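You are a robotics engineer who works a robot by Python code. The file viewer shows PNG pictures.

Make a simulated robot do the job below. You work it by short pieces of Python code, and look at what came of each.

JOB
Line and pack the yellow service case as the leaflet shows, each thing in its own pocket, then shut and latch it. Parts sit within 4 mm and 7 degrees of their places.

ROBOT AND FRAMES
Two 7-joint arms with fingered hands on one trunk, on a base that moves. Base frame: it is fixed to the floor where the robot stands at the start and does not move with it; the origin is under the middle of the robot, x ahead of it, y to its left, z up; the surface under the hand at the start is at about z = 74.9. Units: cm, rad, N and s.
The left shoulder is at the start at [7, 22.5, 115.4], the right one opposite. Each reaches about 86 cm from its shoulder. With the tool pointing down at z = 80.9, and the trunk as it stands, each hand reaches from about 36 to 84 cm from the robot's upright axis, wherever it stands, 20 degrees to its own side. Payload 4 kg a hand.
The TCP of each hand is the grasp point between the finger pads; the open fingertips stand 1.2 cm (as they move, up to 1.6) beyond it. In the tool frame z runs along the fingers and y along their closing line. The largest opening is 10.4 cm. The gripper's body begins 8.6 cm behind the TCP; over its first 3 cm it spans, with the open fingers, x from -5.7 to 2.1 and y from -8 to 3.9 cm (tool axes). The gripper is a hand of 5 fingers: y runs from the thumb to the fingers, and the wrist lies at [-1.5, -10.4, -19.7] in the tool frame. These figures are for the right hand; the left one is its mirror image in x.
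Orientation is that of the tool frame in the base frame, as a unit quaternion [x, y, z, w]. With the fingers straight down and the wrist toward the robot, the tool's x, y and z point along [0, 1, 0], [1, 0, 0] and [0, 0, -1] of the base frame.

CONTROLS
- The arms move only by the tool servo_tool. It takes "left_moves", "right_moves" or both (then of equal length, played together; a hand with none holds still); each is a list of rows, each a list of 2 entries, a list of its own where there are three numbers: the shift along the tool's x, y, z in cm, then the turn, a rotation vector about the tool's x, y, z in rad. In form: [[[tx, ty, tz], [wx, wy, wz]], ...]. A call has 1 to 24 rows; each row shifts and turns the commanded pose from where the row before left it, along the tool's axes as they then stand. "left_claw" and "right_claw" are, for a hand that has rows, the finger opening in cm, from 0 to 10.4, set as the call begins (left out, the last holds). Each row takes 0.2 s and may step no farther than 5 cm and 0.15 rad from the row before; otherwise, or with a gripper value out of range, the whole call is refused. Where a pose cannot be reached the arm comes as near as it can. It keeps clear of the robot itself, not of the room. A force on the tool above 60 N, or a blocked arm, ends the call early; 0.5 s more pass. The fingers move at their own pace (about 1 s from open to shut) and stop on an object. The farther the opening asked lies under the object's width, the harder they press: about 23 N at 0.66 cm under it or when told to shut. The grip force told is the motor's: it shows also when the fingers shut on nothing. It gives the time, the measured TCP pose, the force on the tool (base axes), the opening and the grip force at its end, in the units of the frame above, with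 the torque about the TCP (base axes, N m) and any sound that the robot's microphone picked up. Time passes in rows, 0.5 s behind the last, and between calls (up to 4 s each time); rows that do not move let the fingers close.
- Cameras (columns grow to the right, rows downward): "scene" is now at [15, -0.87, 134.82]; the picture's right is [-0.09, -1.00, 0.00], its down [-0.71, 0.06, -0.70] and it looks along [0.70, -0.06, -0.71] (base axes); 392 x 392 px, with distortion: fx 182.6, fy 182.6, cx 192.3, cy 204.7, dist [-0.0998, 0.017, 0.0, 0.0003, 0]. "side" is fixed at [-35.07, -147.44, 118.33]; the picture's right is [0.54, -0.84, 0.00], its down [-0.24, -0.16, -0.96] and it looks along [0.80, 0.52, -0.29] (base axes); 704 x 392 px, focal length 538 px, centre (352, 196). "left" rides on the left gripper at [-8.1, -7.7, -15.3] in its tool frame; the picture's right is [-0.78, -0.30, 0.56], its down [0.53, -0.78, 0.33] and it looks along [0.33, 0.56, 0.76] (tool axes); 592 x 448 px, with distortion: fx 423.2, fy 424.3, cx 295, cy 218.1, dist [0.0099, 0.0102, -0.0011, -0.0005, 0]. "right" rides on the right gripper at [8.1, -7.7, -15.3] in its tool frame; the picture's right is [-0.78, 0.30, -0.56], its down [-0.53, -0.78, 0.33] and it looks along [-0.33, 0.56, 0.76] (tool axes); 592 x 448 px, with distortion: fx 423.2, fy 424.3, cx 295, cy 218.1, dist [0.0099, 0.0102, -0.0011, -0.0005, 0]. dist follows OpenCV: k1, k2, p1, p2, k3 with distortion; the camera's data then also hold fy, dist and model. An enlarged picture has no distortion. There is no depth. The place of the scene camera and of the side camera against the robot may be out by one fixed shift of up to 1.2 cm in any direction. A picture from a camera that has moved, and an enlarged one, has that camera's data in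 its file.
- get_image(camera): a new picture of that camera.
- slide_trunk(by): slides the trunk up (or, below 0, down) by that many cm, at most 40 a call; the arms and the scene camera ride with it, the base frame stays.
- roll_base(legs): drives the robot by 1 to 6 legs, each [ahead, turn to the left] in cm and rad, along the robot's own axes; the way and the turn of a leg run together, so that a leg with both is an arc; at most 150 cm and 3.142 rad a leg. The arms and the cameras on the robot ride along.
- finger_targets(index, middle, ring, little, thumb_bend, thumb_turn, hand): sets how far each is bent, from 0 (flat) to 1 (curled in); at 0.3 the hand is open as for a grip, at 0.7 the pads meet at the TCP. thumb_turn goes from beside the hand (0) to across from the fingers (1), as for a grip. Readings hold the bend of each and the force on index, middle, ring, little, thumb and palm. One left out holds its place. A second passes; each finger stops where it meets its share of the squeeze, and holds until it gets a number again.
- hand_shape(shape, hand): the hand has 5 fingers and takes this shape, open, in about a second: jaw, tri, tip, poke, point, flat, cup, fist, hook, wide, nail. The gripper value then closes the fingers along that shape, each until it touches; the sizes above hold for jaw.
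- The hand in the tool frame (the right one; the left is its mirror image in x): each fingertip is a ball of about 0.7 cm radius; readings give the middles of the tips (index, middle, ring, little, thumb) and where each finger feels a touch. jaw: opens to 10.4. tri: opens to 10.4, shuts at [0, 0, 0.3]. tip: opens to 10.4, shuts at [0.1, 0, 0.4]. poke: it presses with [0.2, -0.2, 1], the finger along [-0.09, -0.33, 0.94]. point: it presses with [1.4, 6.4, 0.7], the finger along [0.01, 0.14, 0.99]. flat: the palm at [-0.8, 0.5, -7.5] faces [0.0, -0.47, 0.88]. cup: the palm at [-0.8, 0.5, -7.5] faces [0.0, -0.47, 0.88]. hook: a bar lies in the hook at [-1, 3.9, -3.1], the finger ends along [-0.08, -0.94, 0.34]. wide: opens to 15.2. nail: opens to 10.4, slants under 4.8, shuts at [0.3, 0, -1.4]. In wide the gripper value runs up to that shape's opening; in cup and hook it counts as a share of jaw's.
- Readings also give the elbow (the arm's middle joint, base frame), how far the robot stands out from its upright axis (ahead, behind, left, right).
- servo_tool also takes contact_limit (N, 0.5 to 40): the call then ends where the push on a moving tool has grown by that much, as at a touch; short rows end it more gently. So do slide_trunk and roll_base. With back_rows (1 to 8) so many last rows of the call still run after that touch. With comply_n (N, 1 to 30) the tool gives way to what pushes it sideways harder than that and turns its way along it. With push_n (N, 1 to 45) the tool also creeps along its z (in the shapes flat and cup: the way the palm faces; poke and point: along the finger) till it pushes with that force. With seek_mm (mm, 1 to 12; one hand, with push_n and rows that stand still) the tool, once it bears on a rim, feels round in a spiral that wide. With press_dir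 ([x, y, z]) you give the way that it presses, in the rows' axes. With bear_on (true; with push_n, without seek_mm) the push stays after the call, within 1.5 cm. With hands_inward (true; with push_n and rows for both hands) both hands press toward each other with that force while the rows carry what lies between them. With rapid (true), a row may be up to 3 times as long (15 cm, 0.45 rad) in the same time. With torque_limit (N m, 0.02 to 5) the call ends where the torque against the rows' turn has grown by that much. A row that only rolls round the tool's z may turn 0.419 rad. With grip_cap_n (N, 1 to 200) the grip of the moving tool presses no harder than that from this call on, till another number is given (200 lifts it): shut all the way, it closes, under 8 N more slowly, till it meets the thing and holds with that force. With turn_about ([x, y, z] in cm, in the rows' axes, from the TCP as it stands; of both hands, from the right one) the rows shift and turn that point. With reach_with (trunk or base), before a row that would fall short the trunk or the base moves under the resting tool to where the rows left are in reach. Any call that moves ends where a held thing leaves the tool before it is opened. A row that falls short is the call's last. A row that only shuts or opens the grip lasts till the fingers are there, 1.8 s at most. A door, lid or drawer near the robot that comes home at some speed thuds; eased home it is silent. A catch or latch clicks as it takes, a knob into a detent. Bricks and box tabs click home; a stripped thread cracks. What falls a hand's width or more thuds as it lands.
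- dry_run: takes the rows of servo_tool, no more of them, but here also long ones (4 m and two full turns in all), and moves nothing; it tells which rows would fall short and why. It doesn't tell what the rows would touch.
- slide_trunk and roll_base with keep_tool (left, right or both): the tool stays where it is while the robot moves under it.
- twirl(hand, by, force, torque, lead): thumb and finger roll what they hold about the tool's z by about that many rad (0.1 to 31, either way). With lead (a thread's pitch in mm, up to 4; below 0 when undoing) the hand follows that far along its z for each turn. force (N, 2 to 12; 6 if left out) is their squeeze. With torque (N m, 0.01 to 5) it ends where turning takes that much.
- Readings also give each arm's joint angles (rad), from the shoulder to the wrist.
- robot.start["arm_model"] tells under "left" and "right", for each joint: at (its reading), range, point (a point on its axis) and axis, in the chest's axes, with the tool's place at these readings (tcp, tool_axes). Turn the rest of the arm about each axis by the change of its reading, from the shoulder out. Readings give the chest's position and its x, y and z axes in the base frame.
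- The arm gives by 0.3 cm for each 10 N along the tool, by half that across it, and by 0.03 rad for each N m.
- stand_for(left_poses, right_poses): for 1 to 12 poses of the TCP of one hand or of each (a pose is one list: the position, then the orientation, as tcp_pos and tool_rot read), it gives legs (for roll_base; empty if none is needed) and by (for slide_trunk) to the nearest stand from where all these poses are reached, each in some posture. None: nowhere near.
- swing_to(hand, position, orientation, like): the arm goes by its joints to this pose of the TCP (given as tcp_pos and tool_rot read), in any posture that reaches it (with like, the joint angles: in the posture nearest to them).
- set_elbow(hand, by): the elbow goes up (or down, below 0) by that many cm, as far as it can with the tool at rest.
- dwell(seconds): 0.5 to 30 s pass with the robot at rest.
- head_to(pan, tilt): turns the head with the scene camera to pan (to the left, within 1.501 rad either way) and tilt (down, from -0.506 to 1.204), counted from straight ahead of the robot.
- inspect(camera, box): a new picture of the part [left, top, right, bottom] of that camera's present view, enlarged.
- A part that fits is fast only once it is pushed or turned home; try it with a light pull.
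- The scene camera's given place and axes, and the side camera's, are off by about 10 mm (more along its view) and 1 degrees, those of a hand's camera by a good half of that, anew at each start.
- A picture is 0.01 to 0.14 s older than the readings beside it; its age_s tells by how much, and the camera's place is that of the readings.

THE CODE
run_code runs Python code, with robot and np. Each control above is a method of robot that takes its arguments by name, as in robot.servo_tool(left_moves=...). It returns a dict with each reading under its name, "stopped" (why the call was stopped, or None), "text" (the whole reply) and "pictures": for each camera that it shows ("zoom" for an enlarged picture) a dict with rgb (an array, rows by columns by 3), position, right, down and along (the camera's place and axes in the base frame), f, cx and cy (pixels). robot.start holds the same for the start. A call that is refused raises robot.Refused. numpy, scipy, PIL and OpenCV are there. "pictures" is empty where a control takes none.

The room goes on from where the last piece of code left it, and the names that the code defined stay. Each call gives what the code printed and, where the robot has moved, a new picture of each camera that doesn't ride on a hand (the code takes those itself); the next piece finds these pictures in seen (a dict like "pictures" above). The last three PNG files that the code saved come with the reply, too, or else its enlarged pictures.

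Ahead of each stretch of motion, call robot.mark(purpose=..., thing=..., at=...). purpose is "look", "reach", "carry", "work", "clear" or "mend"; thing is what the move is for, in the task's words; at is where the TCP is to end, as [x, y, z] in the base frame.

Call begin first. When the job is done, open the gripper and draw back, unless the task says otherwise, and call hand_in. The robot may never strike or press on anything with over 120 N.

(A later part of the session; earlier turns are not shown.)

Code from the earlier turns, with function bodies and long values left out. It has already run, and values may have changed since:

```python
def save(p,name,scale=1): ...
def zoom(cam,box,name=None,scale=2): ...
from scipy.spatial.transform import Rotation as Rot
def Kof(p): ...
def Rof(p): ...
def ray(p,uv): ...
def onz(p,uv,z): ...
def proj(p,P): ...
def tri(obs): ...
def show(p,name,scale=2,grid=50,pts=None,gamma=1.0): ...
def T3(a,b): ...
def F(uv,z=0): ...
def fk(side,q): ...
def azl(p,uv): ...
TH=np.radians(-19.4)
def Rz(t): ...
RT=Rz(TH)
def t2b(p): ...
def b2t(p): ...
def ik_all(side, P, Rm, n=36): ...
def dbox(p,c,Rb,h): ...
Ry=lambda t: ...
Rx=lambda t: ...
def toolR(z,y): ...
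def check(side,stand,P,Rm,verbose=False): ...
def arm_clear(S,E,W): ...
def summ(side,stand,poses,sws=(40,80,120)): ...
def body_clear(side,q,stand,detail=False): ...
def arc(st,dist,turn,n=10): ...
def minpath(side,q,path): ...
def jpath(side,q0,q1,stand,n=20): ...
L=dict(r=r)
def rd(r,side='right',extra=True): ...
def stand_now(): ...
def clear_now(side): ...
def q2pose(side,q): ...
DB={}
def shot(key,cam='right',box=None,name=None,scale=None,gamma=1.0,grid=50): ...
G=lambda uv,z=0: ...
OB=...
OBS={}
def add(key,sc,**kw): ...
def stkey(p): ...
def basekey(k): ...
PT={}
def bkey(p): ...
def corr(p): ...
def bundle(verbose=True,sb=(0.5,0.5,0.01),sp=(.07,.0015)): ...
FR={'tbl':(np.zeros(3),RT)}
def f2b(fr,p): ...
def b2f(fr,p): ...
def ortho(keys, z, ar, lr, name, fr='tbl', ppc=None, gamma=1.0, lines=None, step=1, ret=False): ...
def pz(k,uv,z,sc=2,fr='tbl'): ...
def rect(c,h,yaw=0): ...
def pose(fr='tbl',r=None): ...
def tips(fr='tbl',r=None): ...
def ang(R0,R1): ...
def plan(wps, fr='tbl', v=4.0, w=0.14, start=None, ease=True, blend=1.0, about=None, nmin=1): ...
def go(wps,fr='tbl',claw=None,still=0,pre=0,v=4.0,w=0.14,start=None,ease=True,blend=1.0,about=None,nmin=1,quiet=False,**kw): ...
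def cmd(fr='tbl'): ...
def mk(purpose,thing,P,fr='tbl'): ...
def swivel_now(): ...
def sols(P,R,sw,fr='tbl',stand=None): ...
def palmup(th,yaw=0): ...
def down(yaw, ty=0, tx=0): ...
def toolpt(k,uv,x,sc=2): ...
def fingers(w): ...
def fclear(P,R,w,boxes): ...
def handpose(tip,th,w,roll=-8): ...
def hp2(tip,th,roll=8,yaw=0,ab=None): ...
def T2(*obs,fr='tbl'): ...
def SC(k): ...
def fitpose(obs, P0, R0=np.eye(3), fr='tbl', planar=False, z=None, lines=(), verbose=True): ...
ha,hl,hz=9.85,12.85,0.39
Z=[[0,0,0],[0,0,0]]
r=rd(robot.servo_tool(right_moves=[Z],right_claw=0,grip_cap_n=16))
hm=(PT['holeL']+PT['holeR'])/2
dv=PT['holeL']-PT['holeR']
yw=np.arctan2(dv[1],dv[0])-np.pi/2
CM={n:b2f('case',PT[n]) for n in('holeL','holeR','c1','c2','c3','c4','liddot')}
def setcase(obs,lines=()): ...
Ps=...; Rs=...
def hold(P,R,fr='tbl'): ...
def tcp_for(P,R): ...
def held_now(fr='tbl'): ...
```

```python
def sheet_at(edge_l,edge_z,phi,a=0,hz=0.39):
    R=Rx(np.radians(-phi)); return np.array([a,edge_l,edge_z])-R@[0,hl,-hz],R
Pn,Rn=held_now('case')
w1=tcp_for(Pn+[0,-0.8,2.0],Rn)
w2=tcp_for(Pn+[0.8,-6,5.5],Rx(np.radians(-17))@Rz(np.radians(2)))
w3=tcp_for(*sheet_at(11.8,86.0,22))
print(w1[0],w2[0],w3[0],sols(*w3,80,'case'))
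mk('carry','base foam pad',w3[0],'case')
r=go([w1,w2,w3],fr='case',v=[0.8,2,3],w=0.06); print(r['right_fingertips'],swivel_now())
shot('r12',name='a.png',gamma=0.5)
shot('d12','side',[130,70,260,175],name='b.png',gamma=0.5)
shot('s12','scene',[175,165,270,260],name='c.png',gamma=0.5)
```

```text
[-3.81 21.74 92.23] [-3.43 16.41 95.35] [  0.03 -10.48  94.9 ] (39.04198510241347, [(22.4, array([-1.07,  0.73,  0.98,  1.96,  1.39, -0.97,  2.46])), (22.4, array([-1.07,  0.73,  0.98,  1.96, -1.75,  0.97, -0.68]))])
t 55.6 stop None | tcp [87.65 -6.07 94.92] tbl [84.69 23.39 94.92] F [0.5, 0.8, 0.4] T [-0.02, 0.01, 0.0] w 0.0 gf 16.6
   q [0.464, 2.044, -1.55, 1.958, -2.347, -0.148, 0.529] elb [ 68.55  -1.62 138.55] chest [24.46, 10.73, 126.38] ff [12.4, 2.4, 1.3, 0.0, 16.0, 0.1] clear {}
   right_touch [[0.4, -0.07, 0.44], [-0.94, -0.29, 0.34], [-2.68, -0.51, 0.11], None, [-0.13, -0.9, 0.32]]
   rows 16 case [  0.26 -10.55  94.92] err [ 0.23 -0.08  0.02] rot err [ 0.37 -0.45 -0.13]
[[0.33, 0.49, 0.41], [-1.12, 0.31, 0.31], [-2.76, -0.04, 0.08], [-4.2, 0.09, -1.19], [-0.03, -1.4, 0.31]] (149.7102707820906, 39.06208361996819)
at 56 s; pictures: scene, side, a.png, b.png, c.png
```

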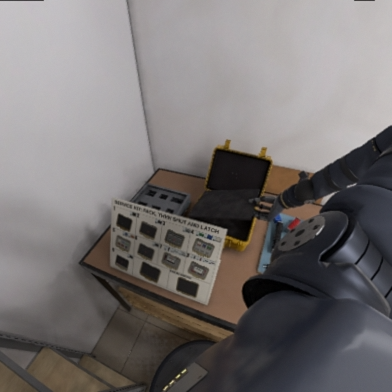

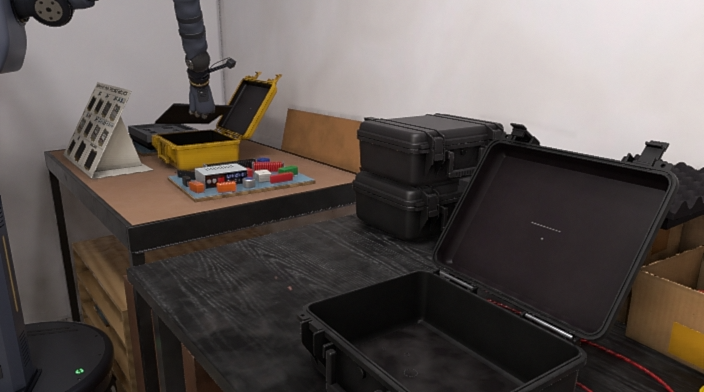

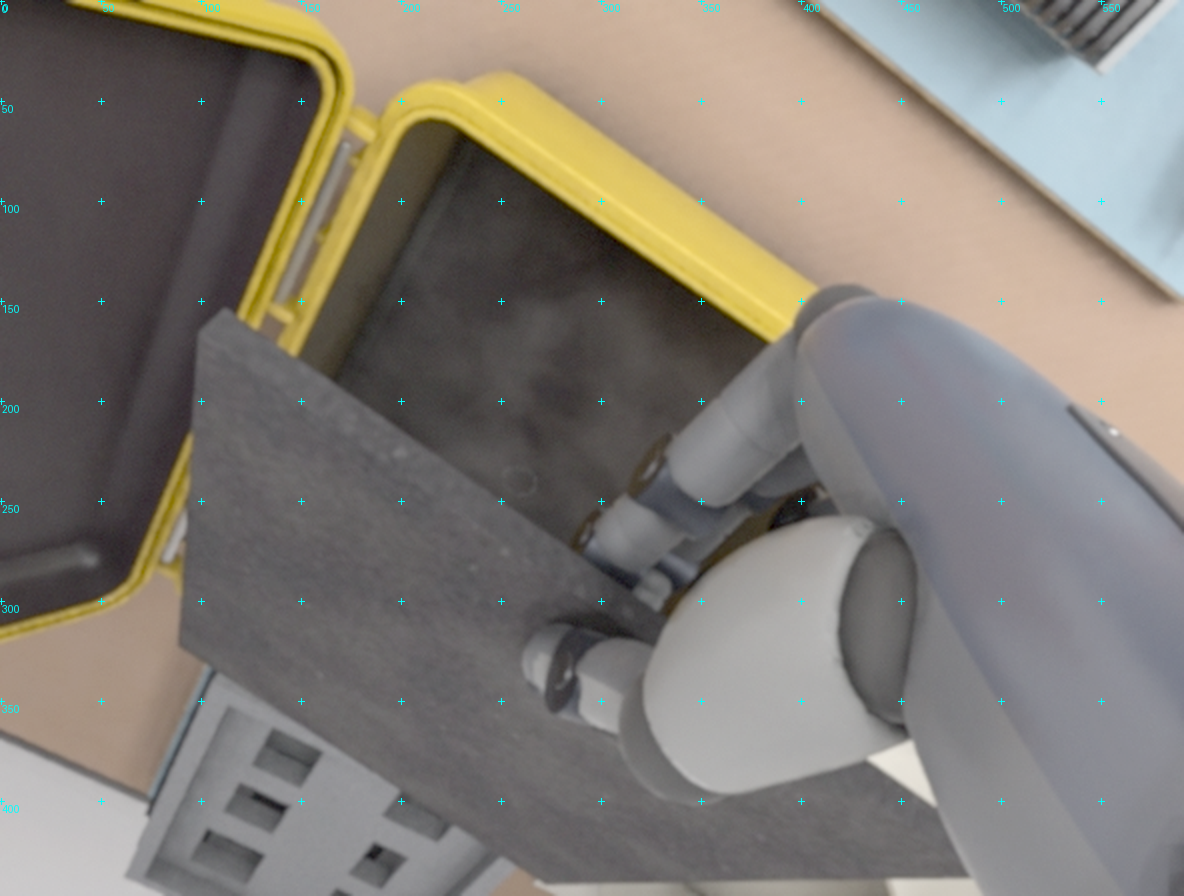

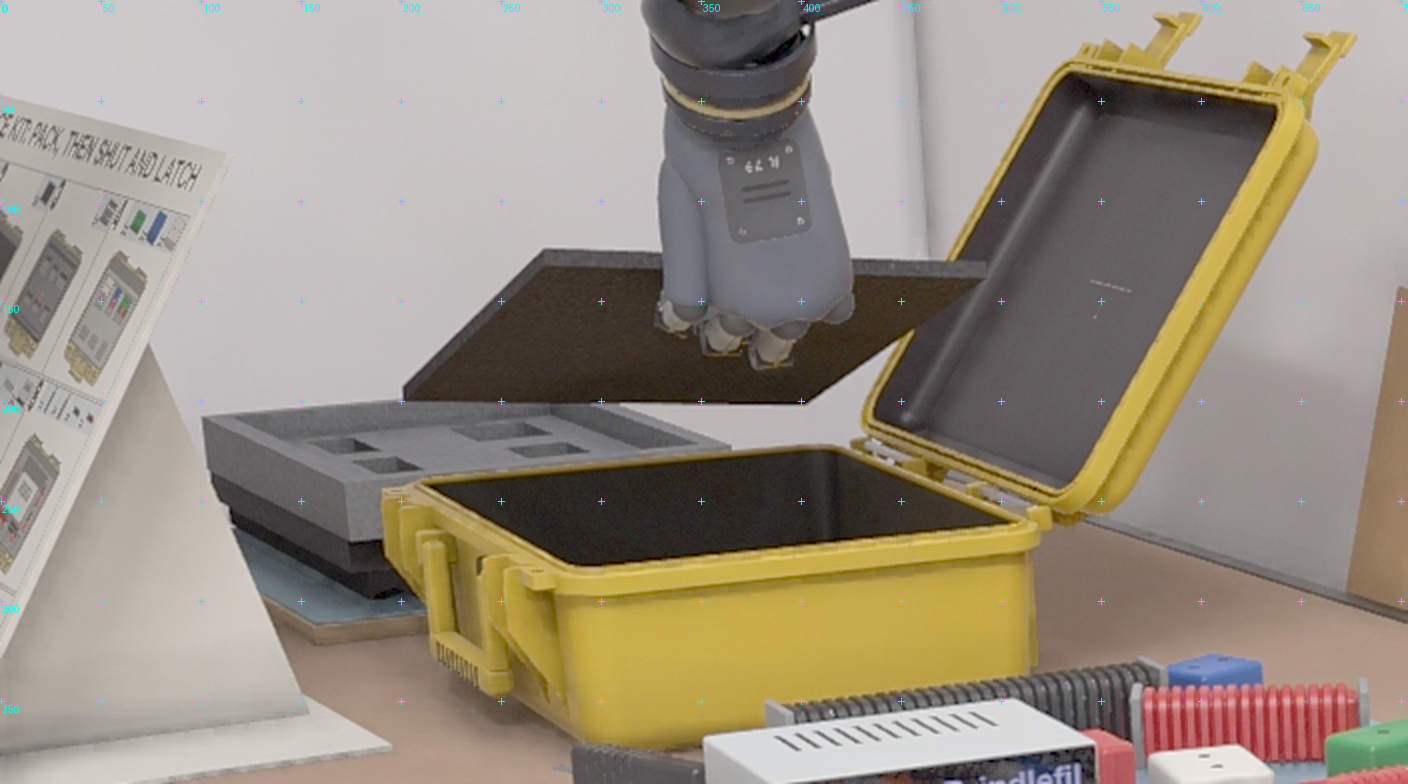

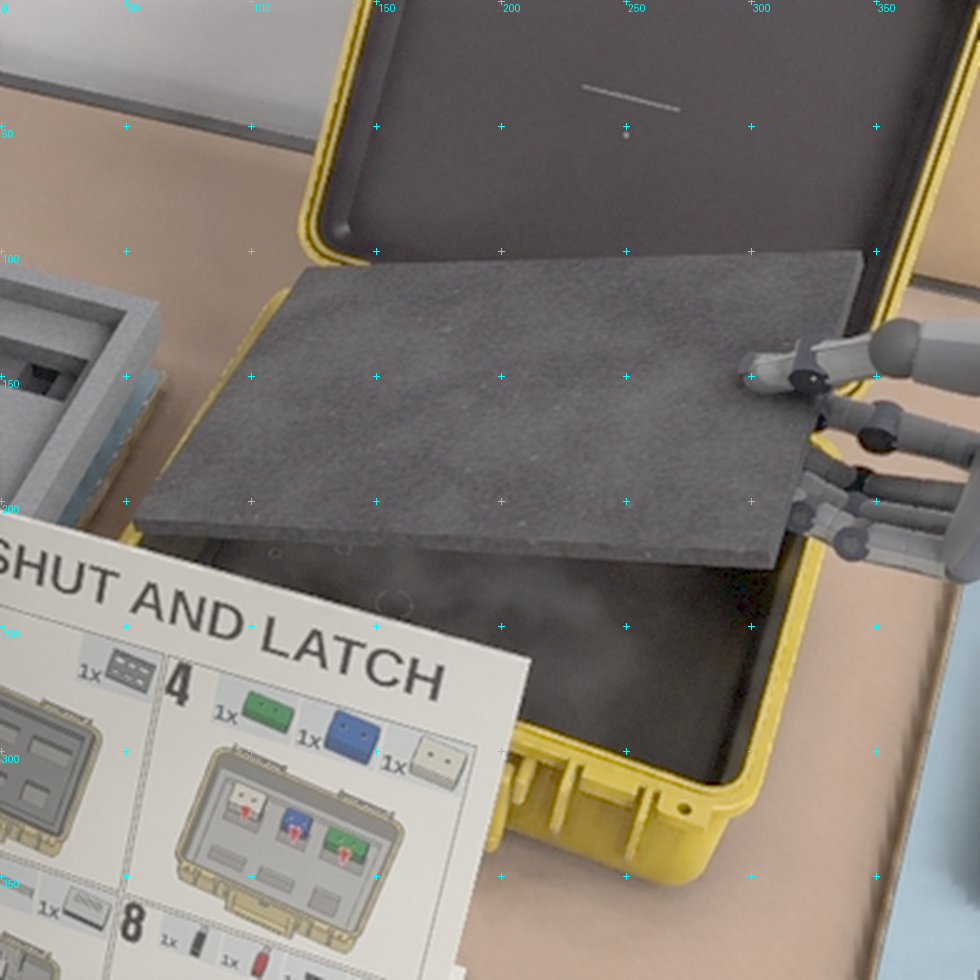

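```python
Ps,Rs=fitpose([('d12',(545,249),(-ha,-hl,hz)),('d12',(545,265),(-ha,-hl,-hz)),('d12',(984,262),(ha,-hl,hz)),('d12',(985,278),(ha,-hl,-hz)),('d12',(405,401),(-ha,hl,-hz)),('d12',(807,405),(ha,hl,-hz)),
 ('r12',(226,307),(ha,-hl,-hz)),('r12',(200,330),(ha,-hl,hz)),('r12',(179,645),(ha,hl,hz)),('r12',(536,883),(-ha,hl,hz)),
 ('s12',(861,251),(ha,-hl,hz)),('s12',(306,267),(ha,hl,hz)),('s12',(136,518),(-ha,hl,hz)),('s12',(768,553),(-ha,-hl,hz)),('s12',(772,569),(-ha,-hl,-hz))],[0,0,90],Rx(-0.35),fr='case')
print((tips('case')-Ps)@Rs+[0,hl,hz]); hold(Ps,Rs,'case')
print([Ps+Rs@[a*ha,l*hl,-hz] for a in(-1,1) for l in (-1,1)])
ortho('r12',83.45,(-13,14),(-16,16),'a.png','case',gamma=0.6,lines=[rect([0,0],[10.35,13.35])])
print(pz('s12',(684,809),83.28,2.5,'case'),pz('s12',(394,604),75.3,2.5,'case'),pz('r12',(518,481),75.3,2,'case'),CM['c4'])
```

```text
fit [-0.34  0.19 91.38] rot [-20.43   4.85   0.56] res [-1.68 -0.52 -0.76  0.47  0.38 -1.36  0.81 -0.9  -0.32  1.6   0.5   0.53  0.48 -2.06 -0.42 -1.16 -1.9   0.38  5.34  0.75 -0.58 -0.77  0.05 -0.99 -3.17 -0.6
 -1.17 -1.07 -1.65 -0.45]
[[ 0.83  1.87 -0.43]
 [-0.63  2.03 -0.48]
 [-2.32  2.1  -0.4 ]
 [-3.92  1.11 -0.78]
 [ 0.16  1.85  1.38]]
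[array([ -9.87, -11.93,  96.32]), array([-10.5 ,  12.15,  87.37]), array([  9.76, -12.04,  94.66]), array([ 9.13, 12.05, 85.71])]
[-11.31 -11.91  83.28] [-0.12  3.45 75.3 ] [-0.07  3.63 75.3 ] [-0.33  3.52 75.3 ]
at 56 s; pictures: a.png
```

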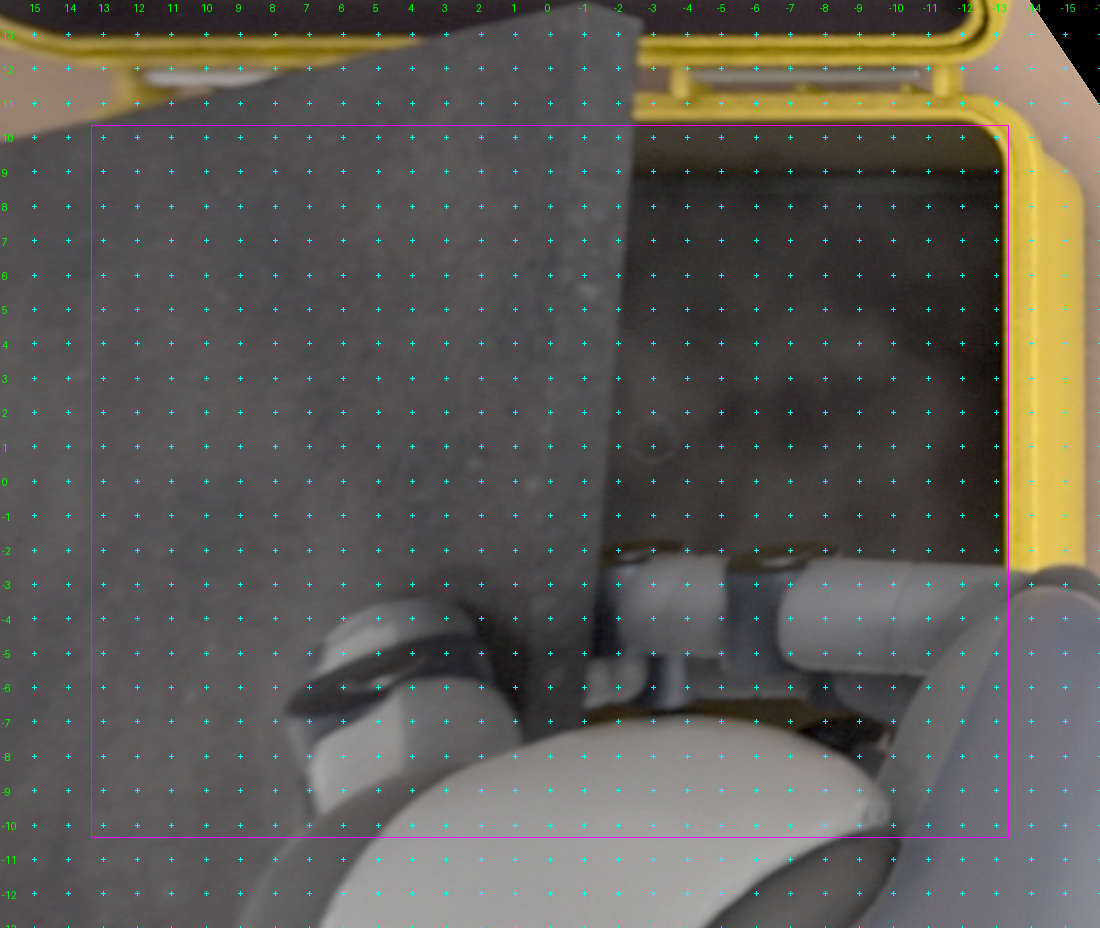

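```python
FR['case']=(f2b('case',[0.2,0,0]),FR['case'][1])
hold(Ps-[0.2,0,0],Rs,'case')
w3=tcp_for(*sheet_at(11.9,84.2,25))
mk('carry','base foam pad',tcp_for(*sheet_at(12.4,75.4,29))[0],'case')
r=go([w3],fr='case',v=1.0,w=0.04,nmin=4); print(r['right_fingertips'],swivel_now())
shot('r13',name='a.png',gamma=0.5)
shot('d13','side',[130,70,260,175],name='b.png',gamma=0.5)
shot('s13','scene',[175,165,270,260],name='c.png',gamma=0.5)
Pn,Rn=held_now('case'); C8=np.array([[a*ha,l*hl,z*hz] for a in(-1,1) for l in(-1,1) for z in(-1,1)])
for k,n in (('r13','a.png'),('d13','b.png'),('s13','c.png')): show(DB[k],n,SC(k),gamma=0.5,pts=proj(corr(DB[k]),f2b('case',Pn+C8@Rn.T)))
```

```text
t 56.8 stop None | tcp [88.05 -5.43 94.33] tbl [84.85 24.13 94.33] F [-0.5, -0.1, 0.0] T [-0.04, 0.03, 0.04] w 0.0 gf 16.1
   q [0.59, 2.028, -1.578, 2.002, -2.37, 0.056, 0.469] elb [ 67.78  -3.06 136.94] chest [24.47, 10.75, 126.38] ff [12.5, 2.3, 1.3, 0.0, 15.9, 0.0] clear {}
   right_touch [[0.39, 0.03, 0.31], [-1.04, -0.29, 0.35], [-2.7, -0.51, 0.14], None, [-0.13, -0.87, 0.33]]
   rows 4 case [ 0.18 -9.81 94.33] err [-0.18  0.2  -0.08] rot err [-0.08 -0.01  0.02]
[[0.33, 0.49, 0.41], [-1.12, 0.31, 0.31], [-2.76, -0.04, 0.08], [-4.2, 0.09, -1.19], [-0.03, -1.4, 0.31]] (143.02157066800922, 37.93547038776427)
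at 57 s; pictures: scene, side, a.png, b.png, c.png
```

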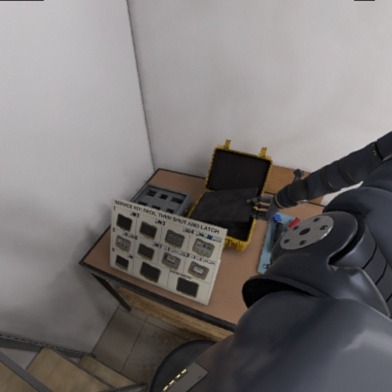

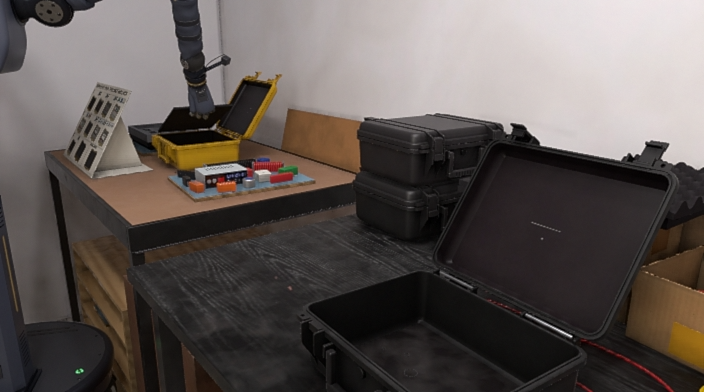

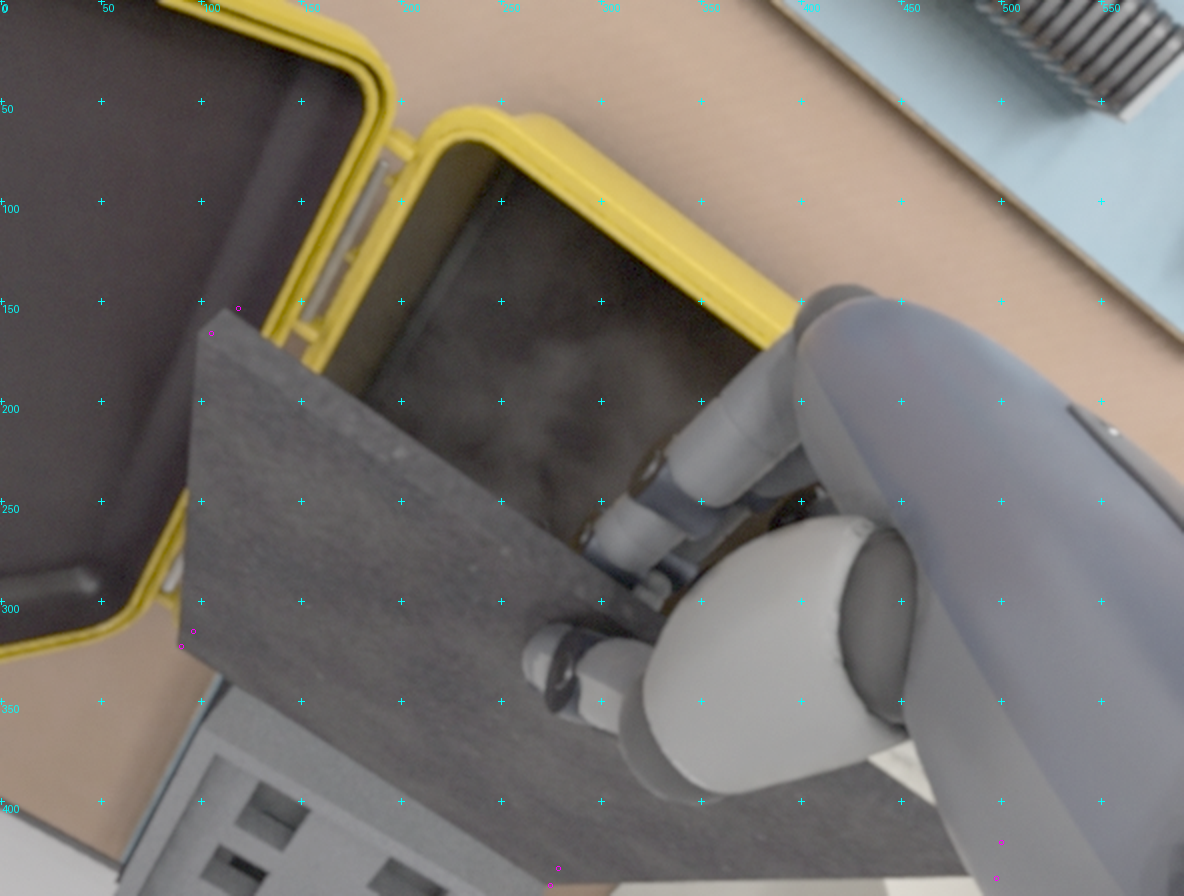

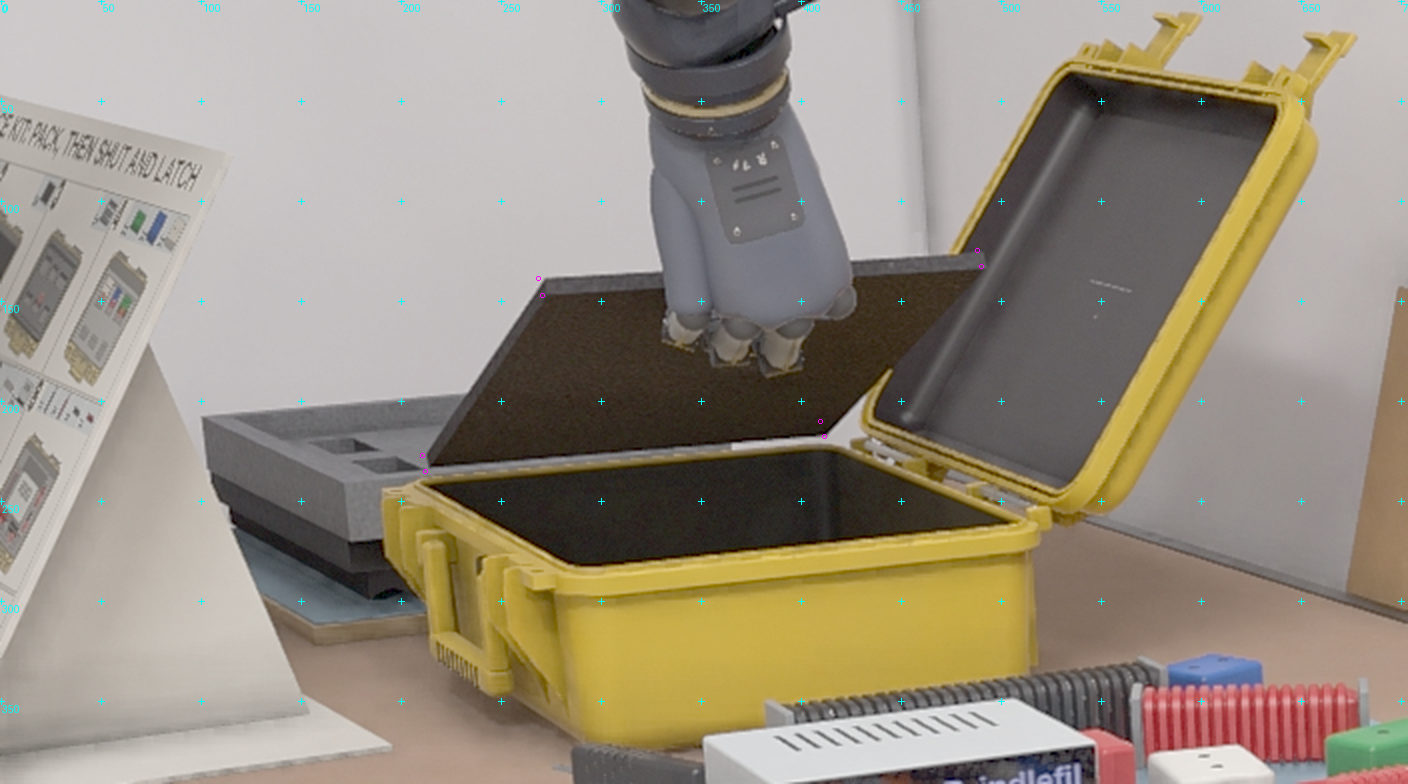

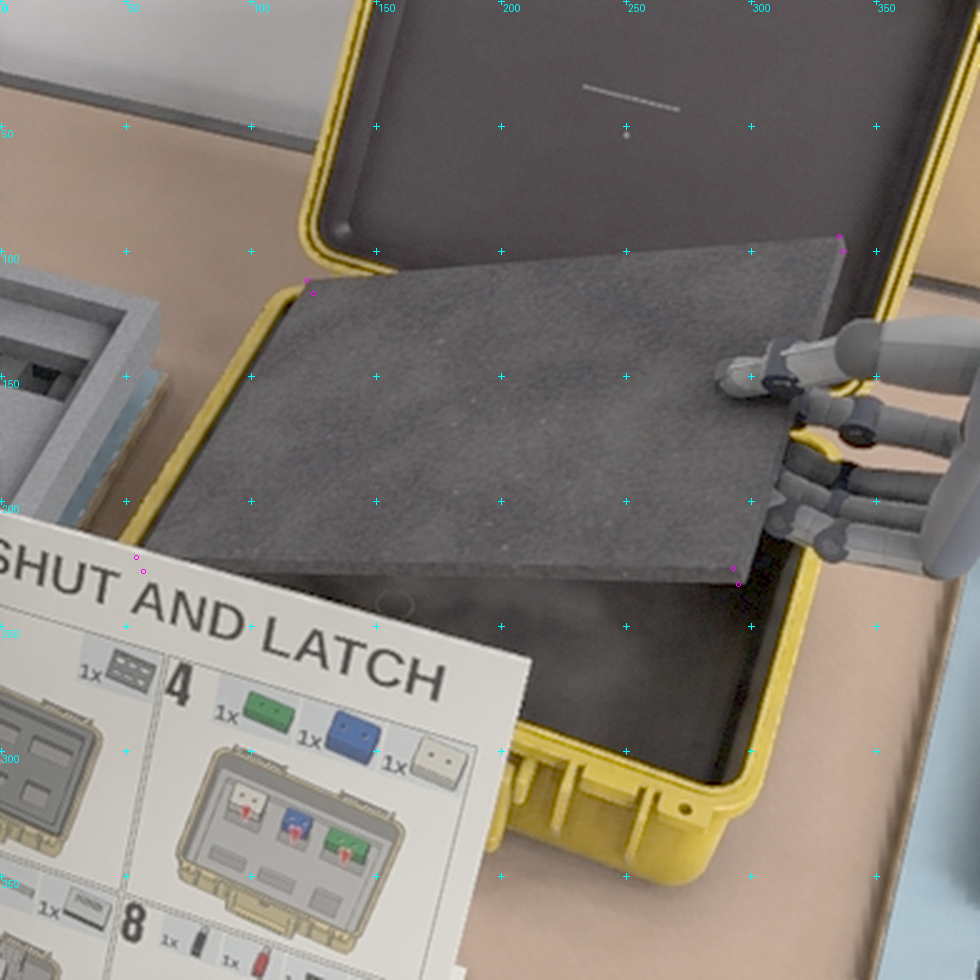

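```python
_go=go
def est(fr='tbl'): return b2f(fr,L['est'][0]),FR[fr][1].T@L['est'][1]
def resync(): P,R=pose(); L['est']=(t2b(P),RT@R)
def go(wps,fr='tbl',gain=0.3,**kw):
    if 'start' not in kw: kw['start']=est(fr)
    r=_go(wps,fr,**kw); P,R=pose(); Pb,Rb=t2b(P),RT@R; Pc,Rc=L['cmd']
    if r['stopped'] or 'push_n' in kw or 'comply_n' in kw or np.linalg.norm(Pb-Pc)>0.6: L['est']=(Pb,Rb)
    else:
        g=gain if np.linalg.norm(r['right_contact_force'])<2.5 else 0
        L['est']=(Pc+g*(Pb-Pc),Rot.from_rotvec(g*Rot.from_matrix(Rb@Rc.T).as_rotvec()).as_matrix()@Rc)
    return r
P,R=pose(); L['est']=((t2b(P)+L['cmd'][0])/2,RT@R)
w1=tcp_for(*sheet_at(12.0,79,28,a=-0.05)); w2=tcp_for(*sheet_at(12.5,75.4,29,a=-0.05))
r=go([w1,w2],fr='case',v=[1.0,0.6],w=0.04,contact_limit=3); print(r['right_fingertips'],swivel_now(),tips('case'))
shot('r14');shot('d14','side',[130,70,260,175]);shot('s14','scene',[175,165,270,260])
Pn,Rn=held_now('case')
for k,n in (('r14','a.png'),('d14','b.png'),('s14','c.png')): show(DB[k],n,SC(k),gamma=0.5,pts=proj(corr(DB[k]),f2b('case',Pn+C8@Rn.T)))
```

```text
t 60.2 stop None | tcp [88.52 -4.35 86.99] tbl [84.94 25.3  86.99] F [-0.6, 0.0, -0.5] T [0.0, 0.01, 0.0] w 0.0 gf 16.1
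   q [0.852, 1.829, -1.836, 1.883, -2.524, 0.188, 0.546] elb [ 70.55  -2.28 130.14] chest [24.49, 10.75, 126.38] ff [12.6, 2.5, 1.6, 0.0, 16.6, 0.1] clear {'lid': (23.9, 8.9), 'table': (26.2, 5.2)}
   right_touch [[0.42, 0.0, 0.38], [-0.96, -0.13, 0.31], [-2.7, -0.59, 0.08], None, [-0.14, -0.99, 0.3]]
   rows 11 case [ 0.19 -8.63 86.99] err [-0.12  0.01 -0.12] rot err [0.07 0.16 0.33]
[[0.33, 0.49, 0.41], [-1.12, 0.31, 0.31], [-2.76, -0.04, 0.08], [-4.2, 0.09, -1.19], [-0.03, -1.4, 0.31]] (138.62738786432664, 40.938611509931874) [[ 0.66 -8.53 86.45]
 [-0.8  -8.43 86.33]
 [-2.49 -8.34 86.37]
 [-4.09 -9.4  86.52]
 [-0.01 -7.68 88.05]]
at 60 s; pictures: scene, side, a.png, b.png, c.png
```

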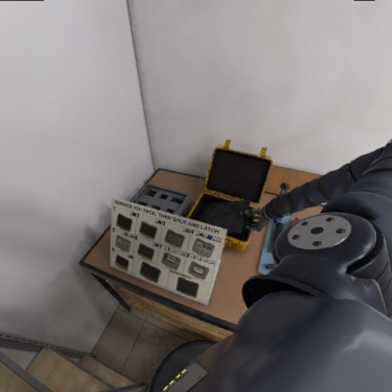

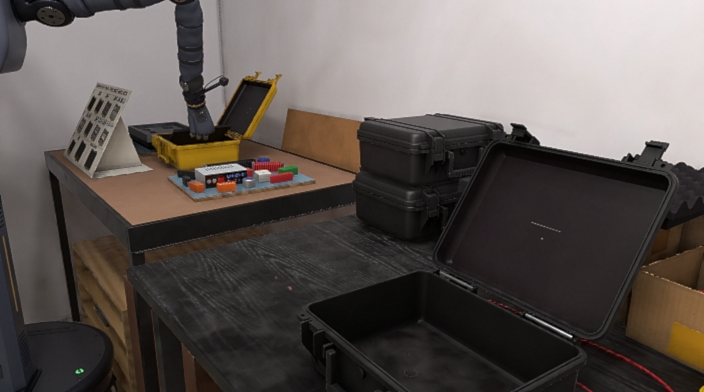

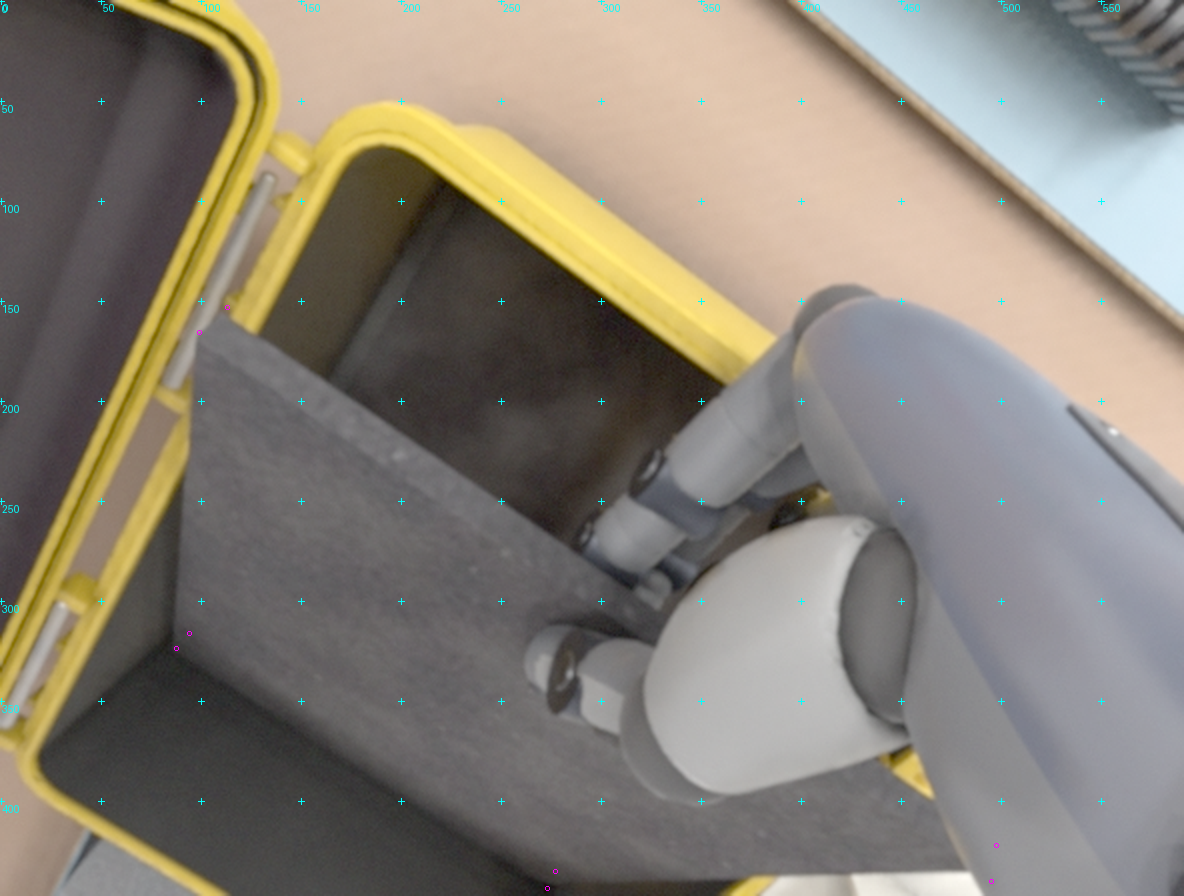

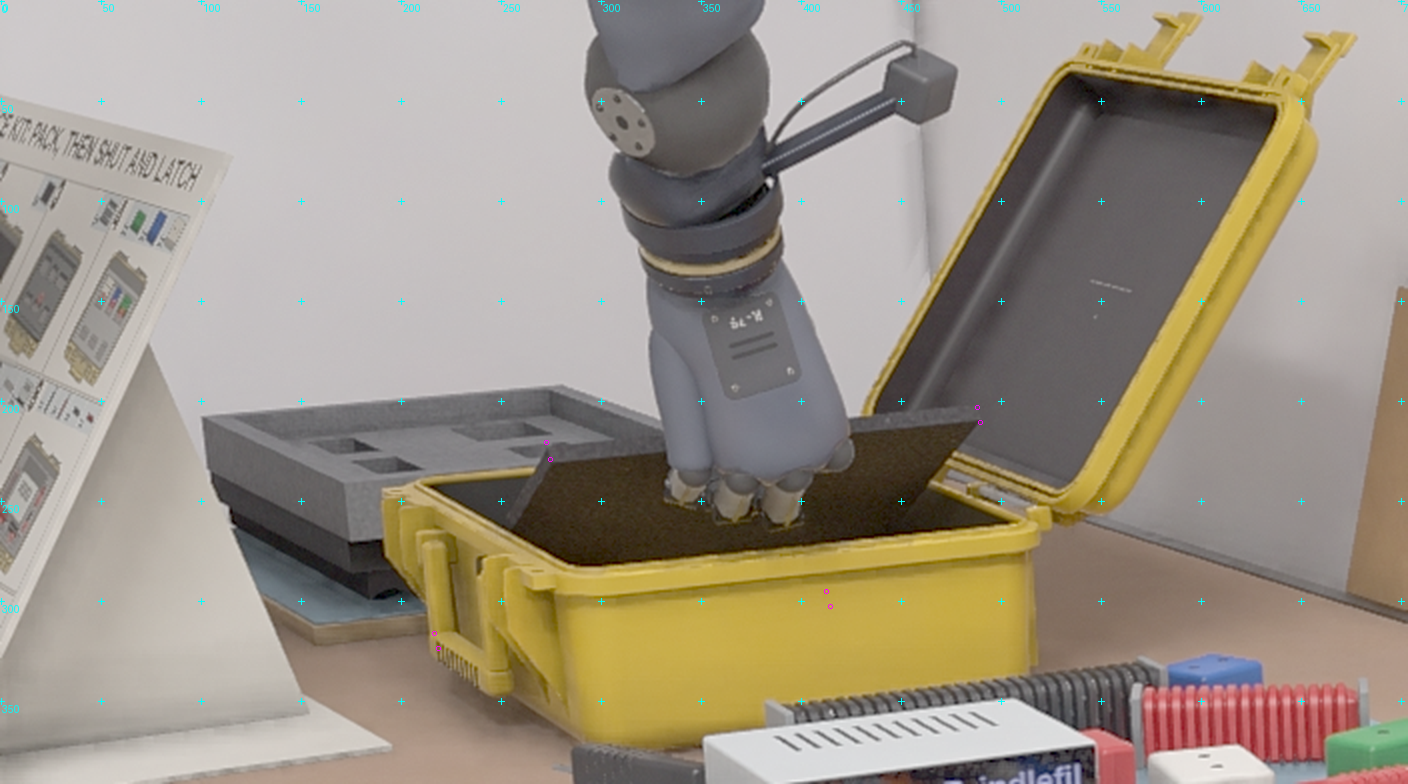

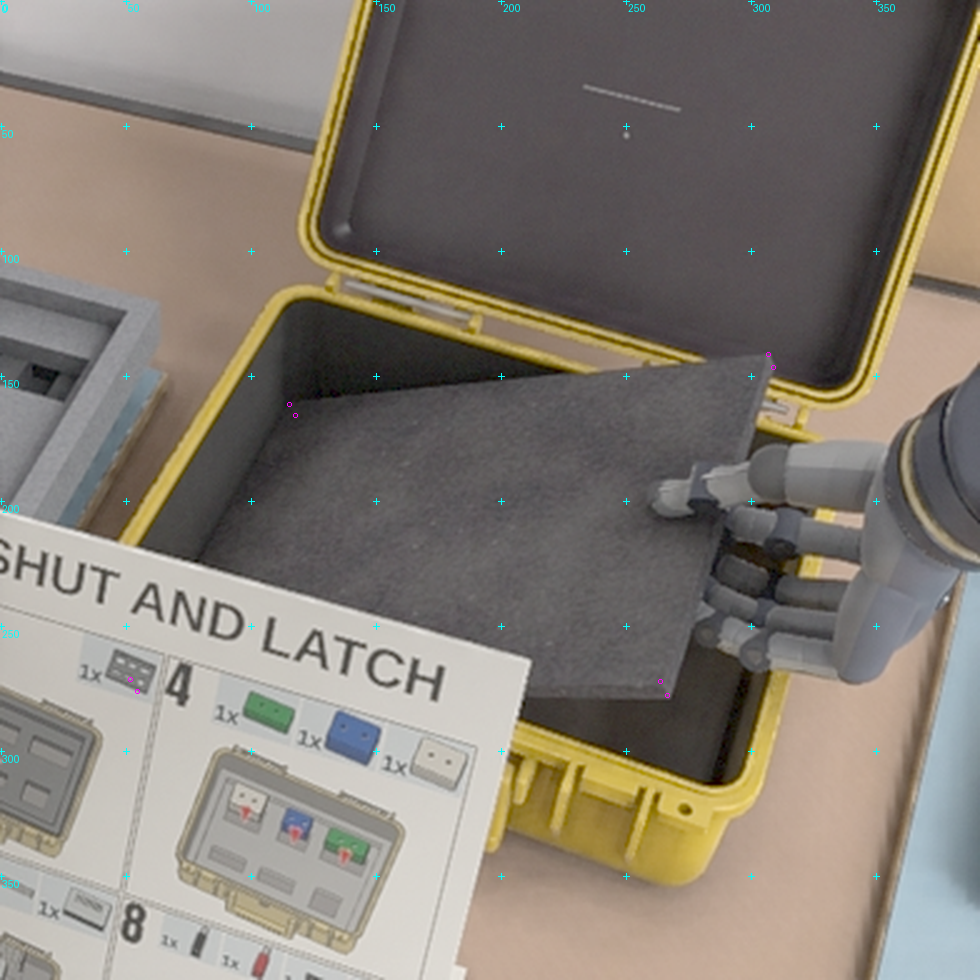

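```python
P,R=est('case'); ab=np.array([-0.8,1.55,0.35]); t0=P+R@ab; print(t0)
def at(tip,Rn): return np.array(tip)-Rn@ab,Rn
Rs1=Rx(np.radians(-22))@R
w=[at([t0[0],-9.1,85.7],Rs1),at([t0[0],-12.6,85.7],Rx(np.radians(-28))@R),at([t0[0],-14.5,90],Rx(np.radians(-30))@R)]
mk('clear','base foam pad',w[-1][0],'case')
r=go(w,fr='case',claw=1.7,v=[1,2.5,3],w=0.13,about=ab,blend=0.4); print(r['right_fingertips'],swivel_now())
shot('r15',name='a.png',gamma=0.5);shot('s15','scene',[175,165,270,260],name='c.png',gamma=0.5)
```

```text
[-0.2  -9.02 85.4 ]
t 62.1 stop None | tcp [86.45 -8.62 91.14] tbl [84.4  20.58 91.14] F [-1.0, 0.1, -0.1] T [0.02, -0.04, 0.01] w 1.59 gf 0.1
   q [0.452, 1.925, -1.251, 2.014, -1.918, 0.829, 0.014] elb [ 70.56  -0.44 135.28] chest [24.41, 10.75, 126.22] ff [0.0, 0.0, 0.1, 0.1, 0.0, 0.0] clear {}
   rows 7 case [ -0.04 -13.37  91.14] err [-0.31 -0.04 -0.12] rot err [-0.29  0.1   0.23]
[[0.61, 1.49, 0.4], [-1.14, 1.44, 0.37], [-2.85, 1.56, 0.03], [-4.31, 1.8, -1.18], [-0.04, -1.58, 0.32]] (133.07213602300348, 37.624609479629356)
at 62 s; pictures: scene, side, a.png, c.png
```

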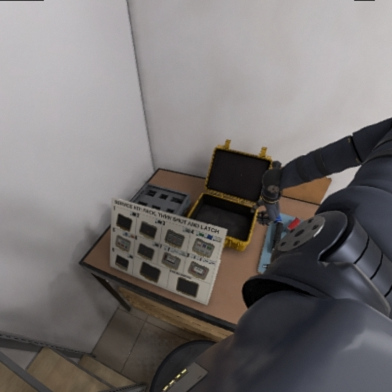

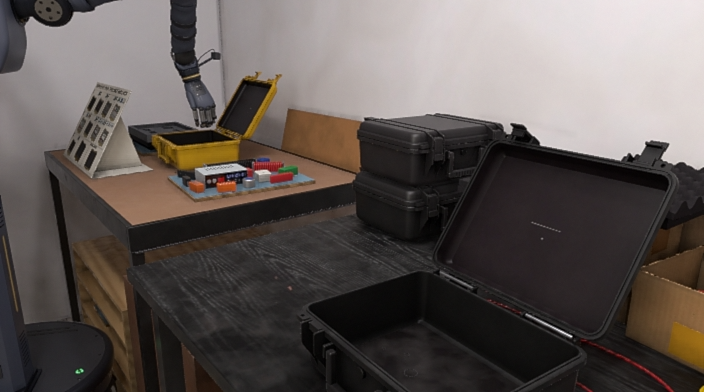

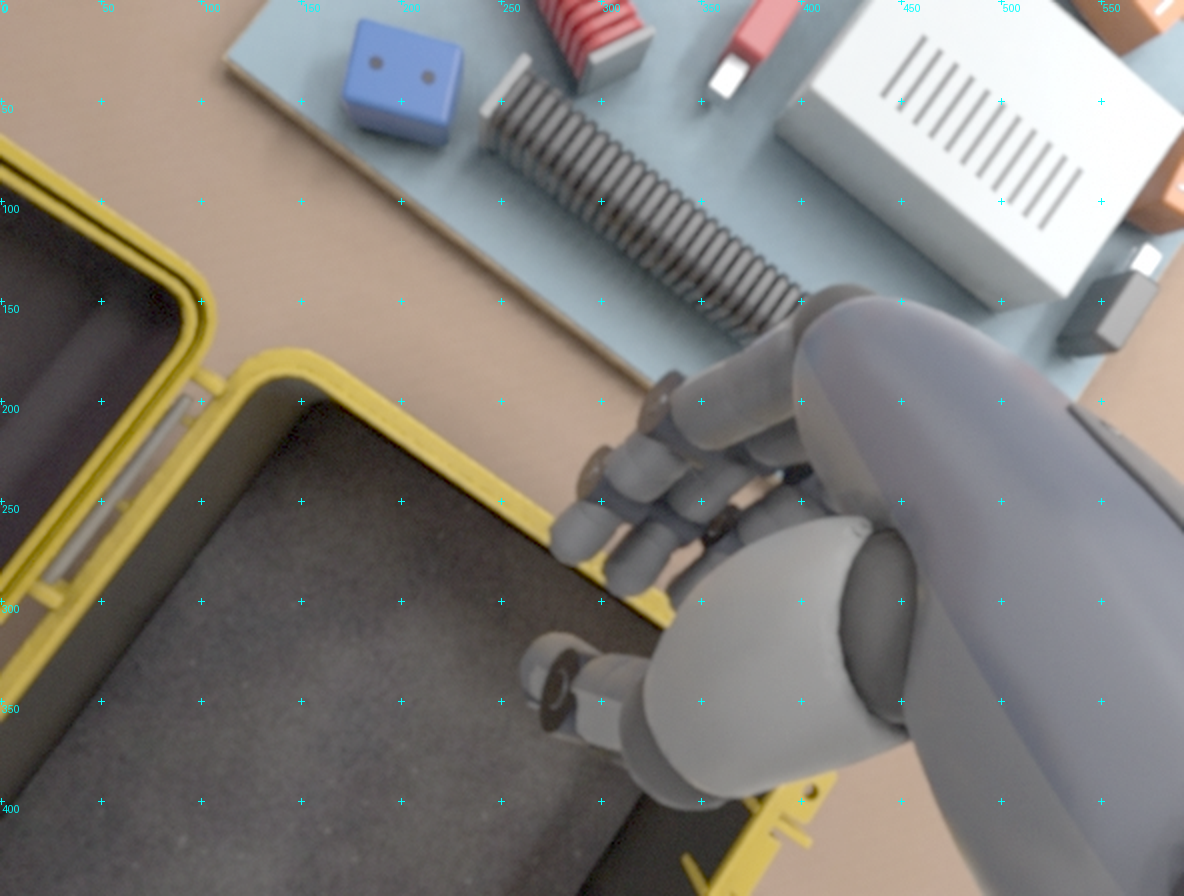

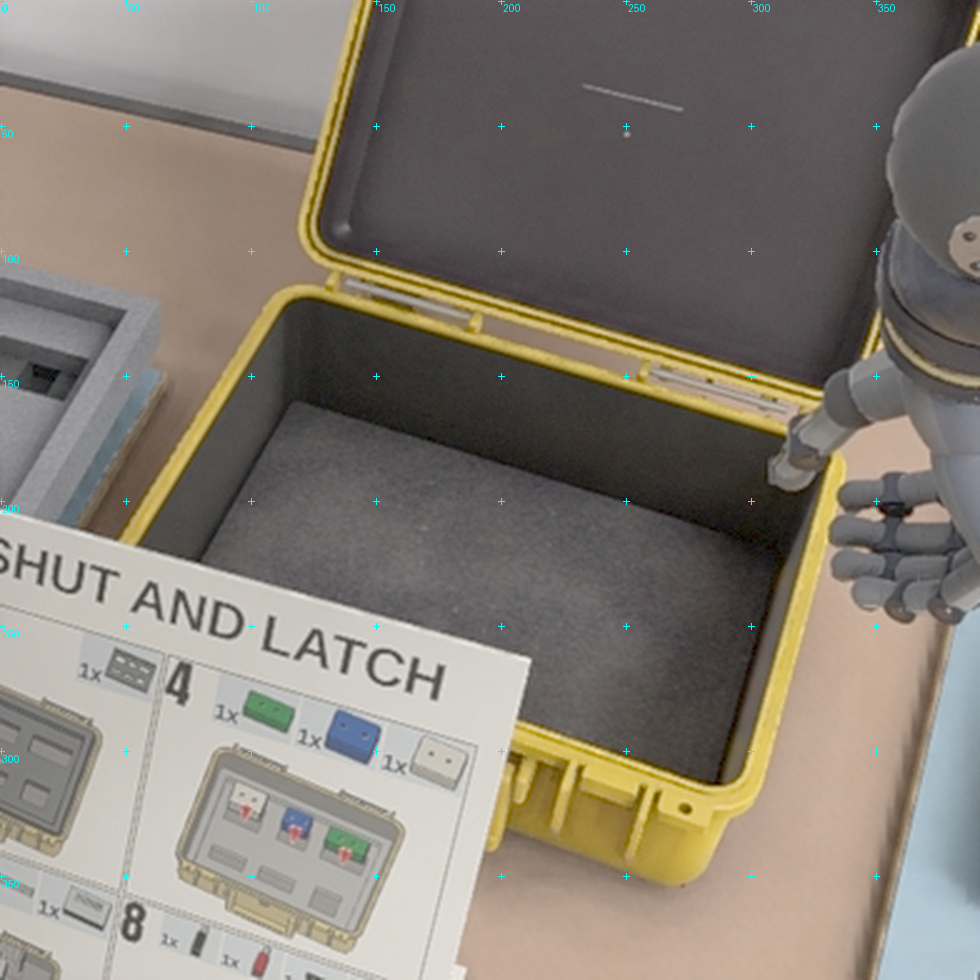

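```python
print([l for l in r['text'].split('\n') if not l.startswith(('left','right'))])
shot('r15a',box=[100,0,280,130],name='a.png',gamma=0.9)
shot('r15b',box=[380,0,591,190],name='b.png')
shot('r15c',box=[240,0,440,170])
ortho('r15',76.05,(-13,13),(-16,12),'c.png','case',gamma=0.5,lines=[rect([0,0],[9.85,12.85])])
print(pz('s15',(296,402),76.05,2.5,'case'),pz('s15',(783,553),76.05,2.5,'case'))
```

```text
['time_s: 62.1', 'trunk travel left (down, up): [-76.0, 18.0]', 'robot x, y, heading: [24.59, 10.37, 0.822]', 'stands out: [30.7, 27.0, 31.2, 62.5]', 'chest position: [24.41, 10.75, 126.22]', 'chest axes: [[0.6819, 0.7315, -0.0002], [-0.7315, 0.6819, 0.0004], [0.0004, -0.0001, 1.0]]', 'head pan, tilt: [-0.799, 0.801]', 'stops so far: 1']
[ 9.75 12.69 76.05] [  9.96 -12.95  76.05]
at 62 s; pictures: a.png, b.png, c.png
```

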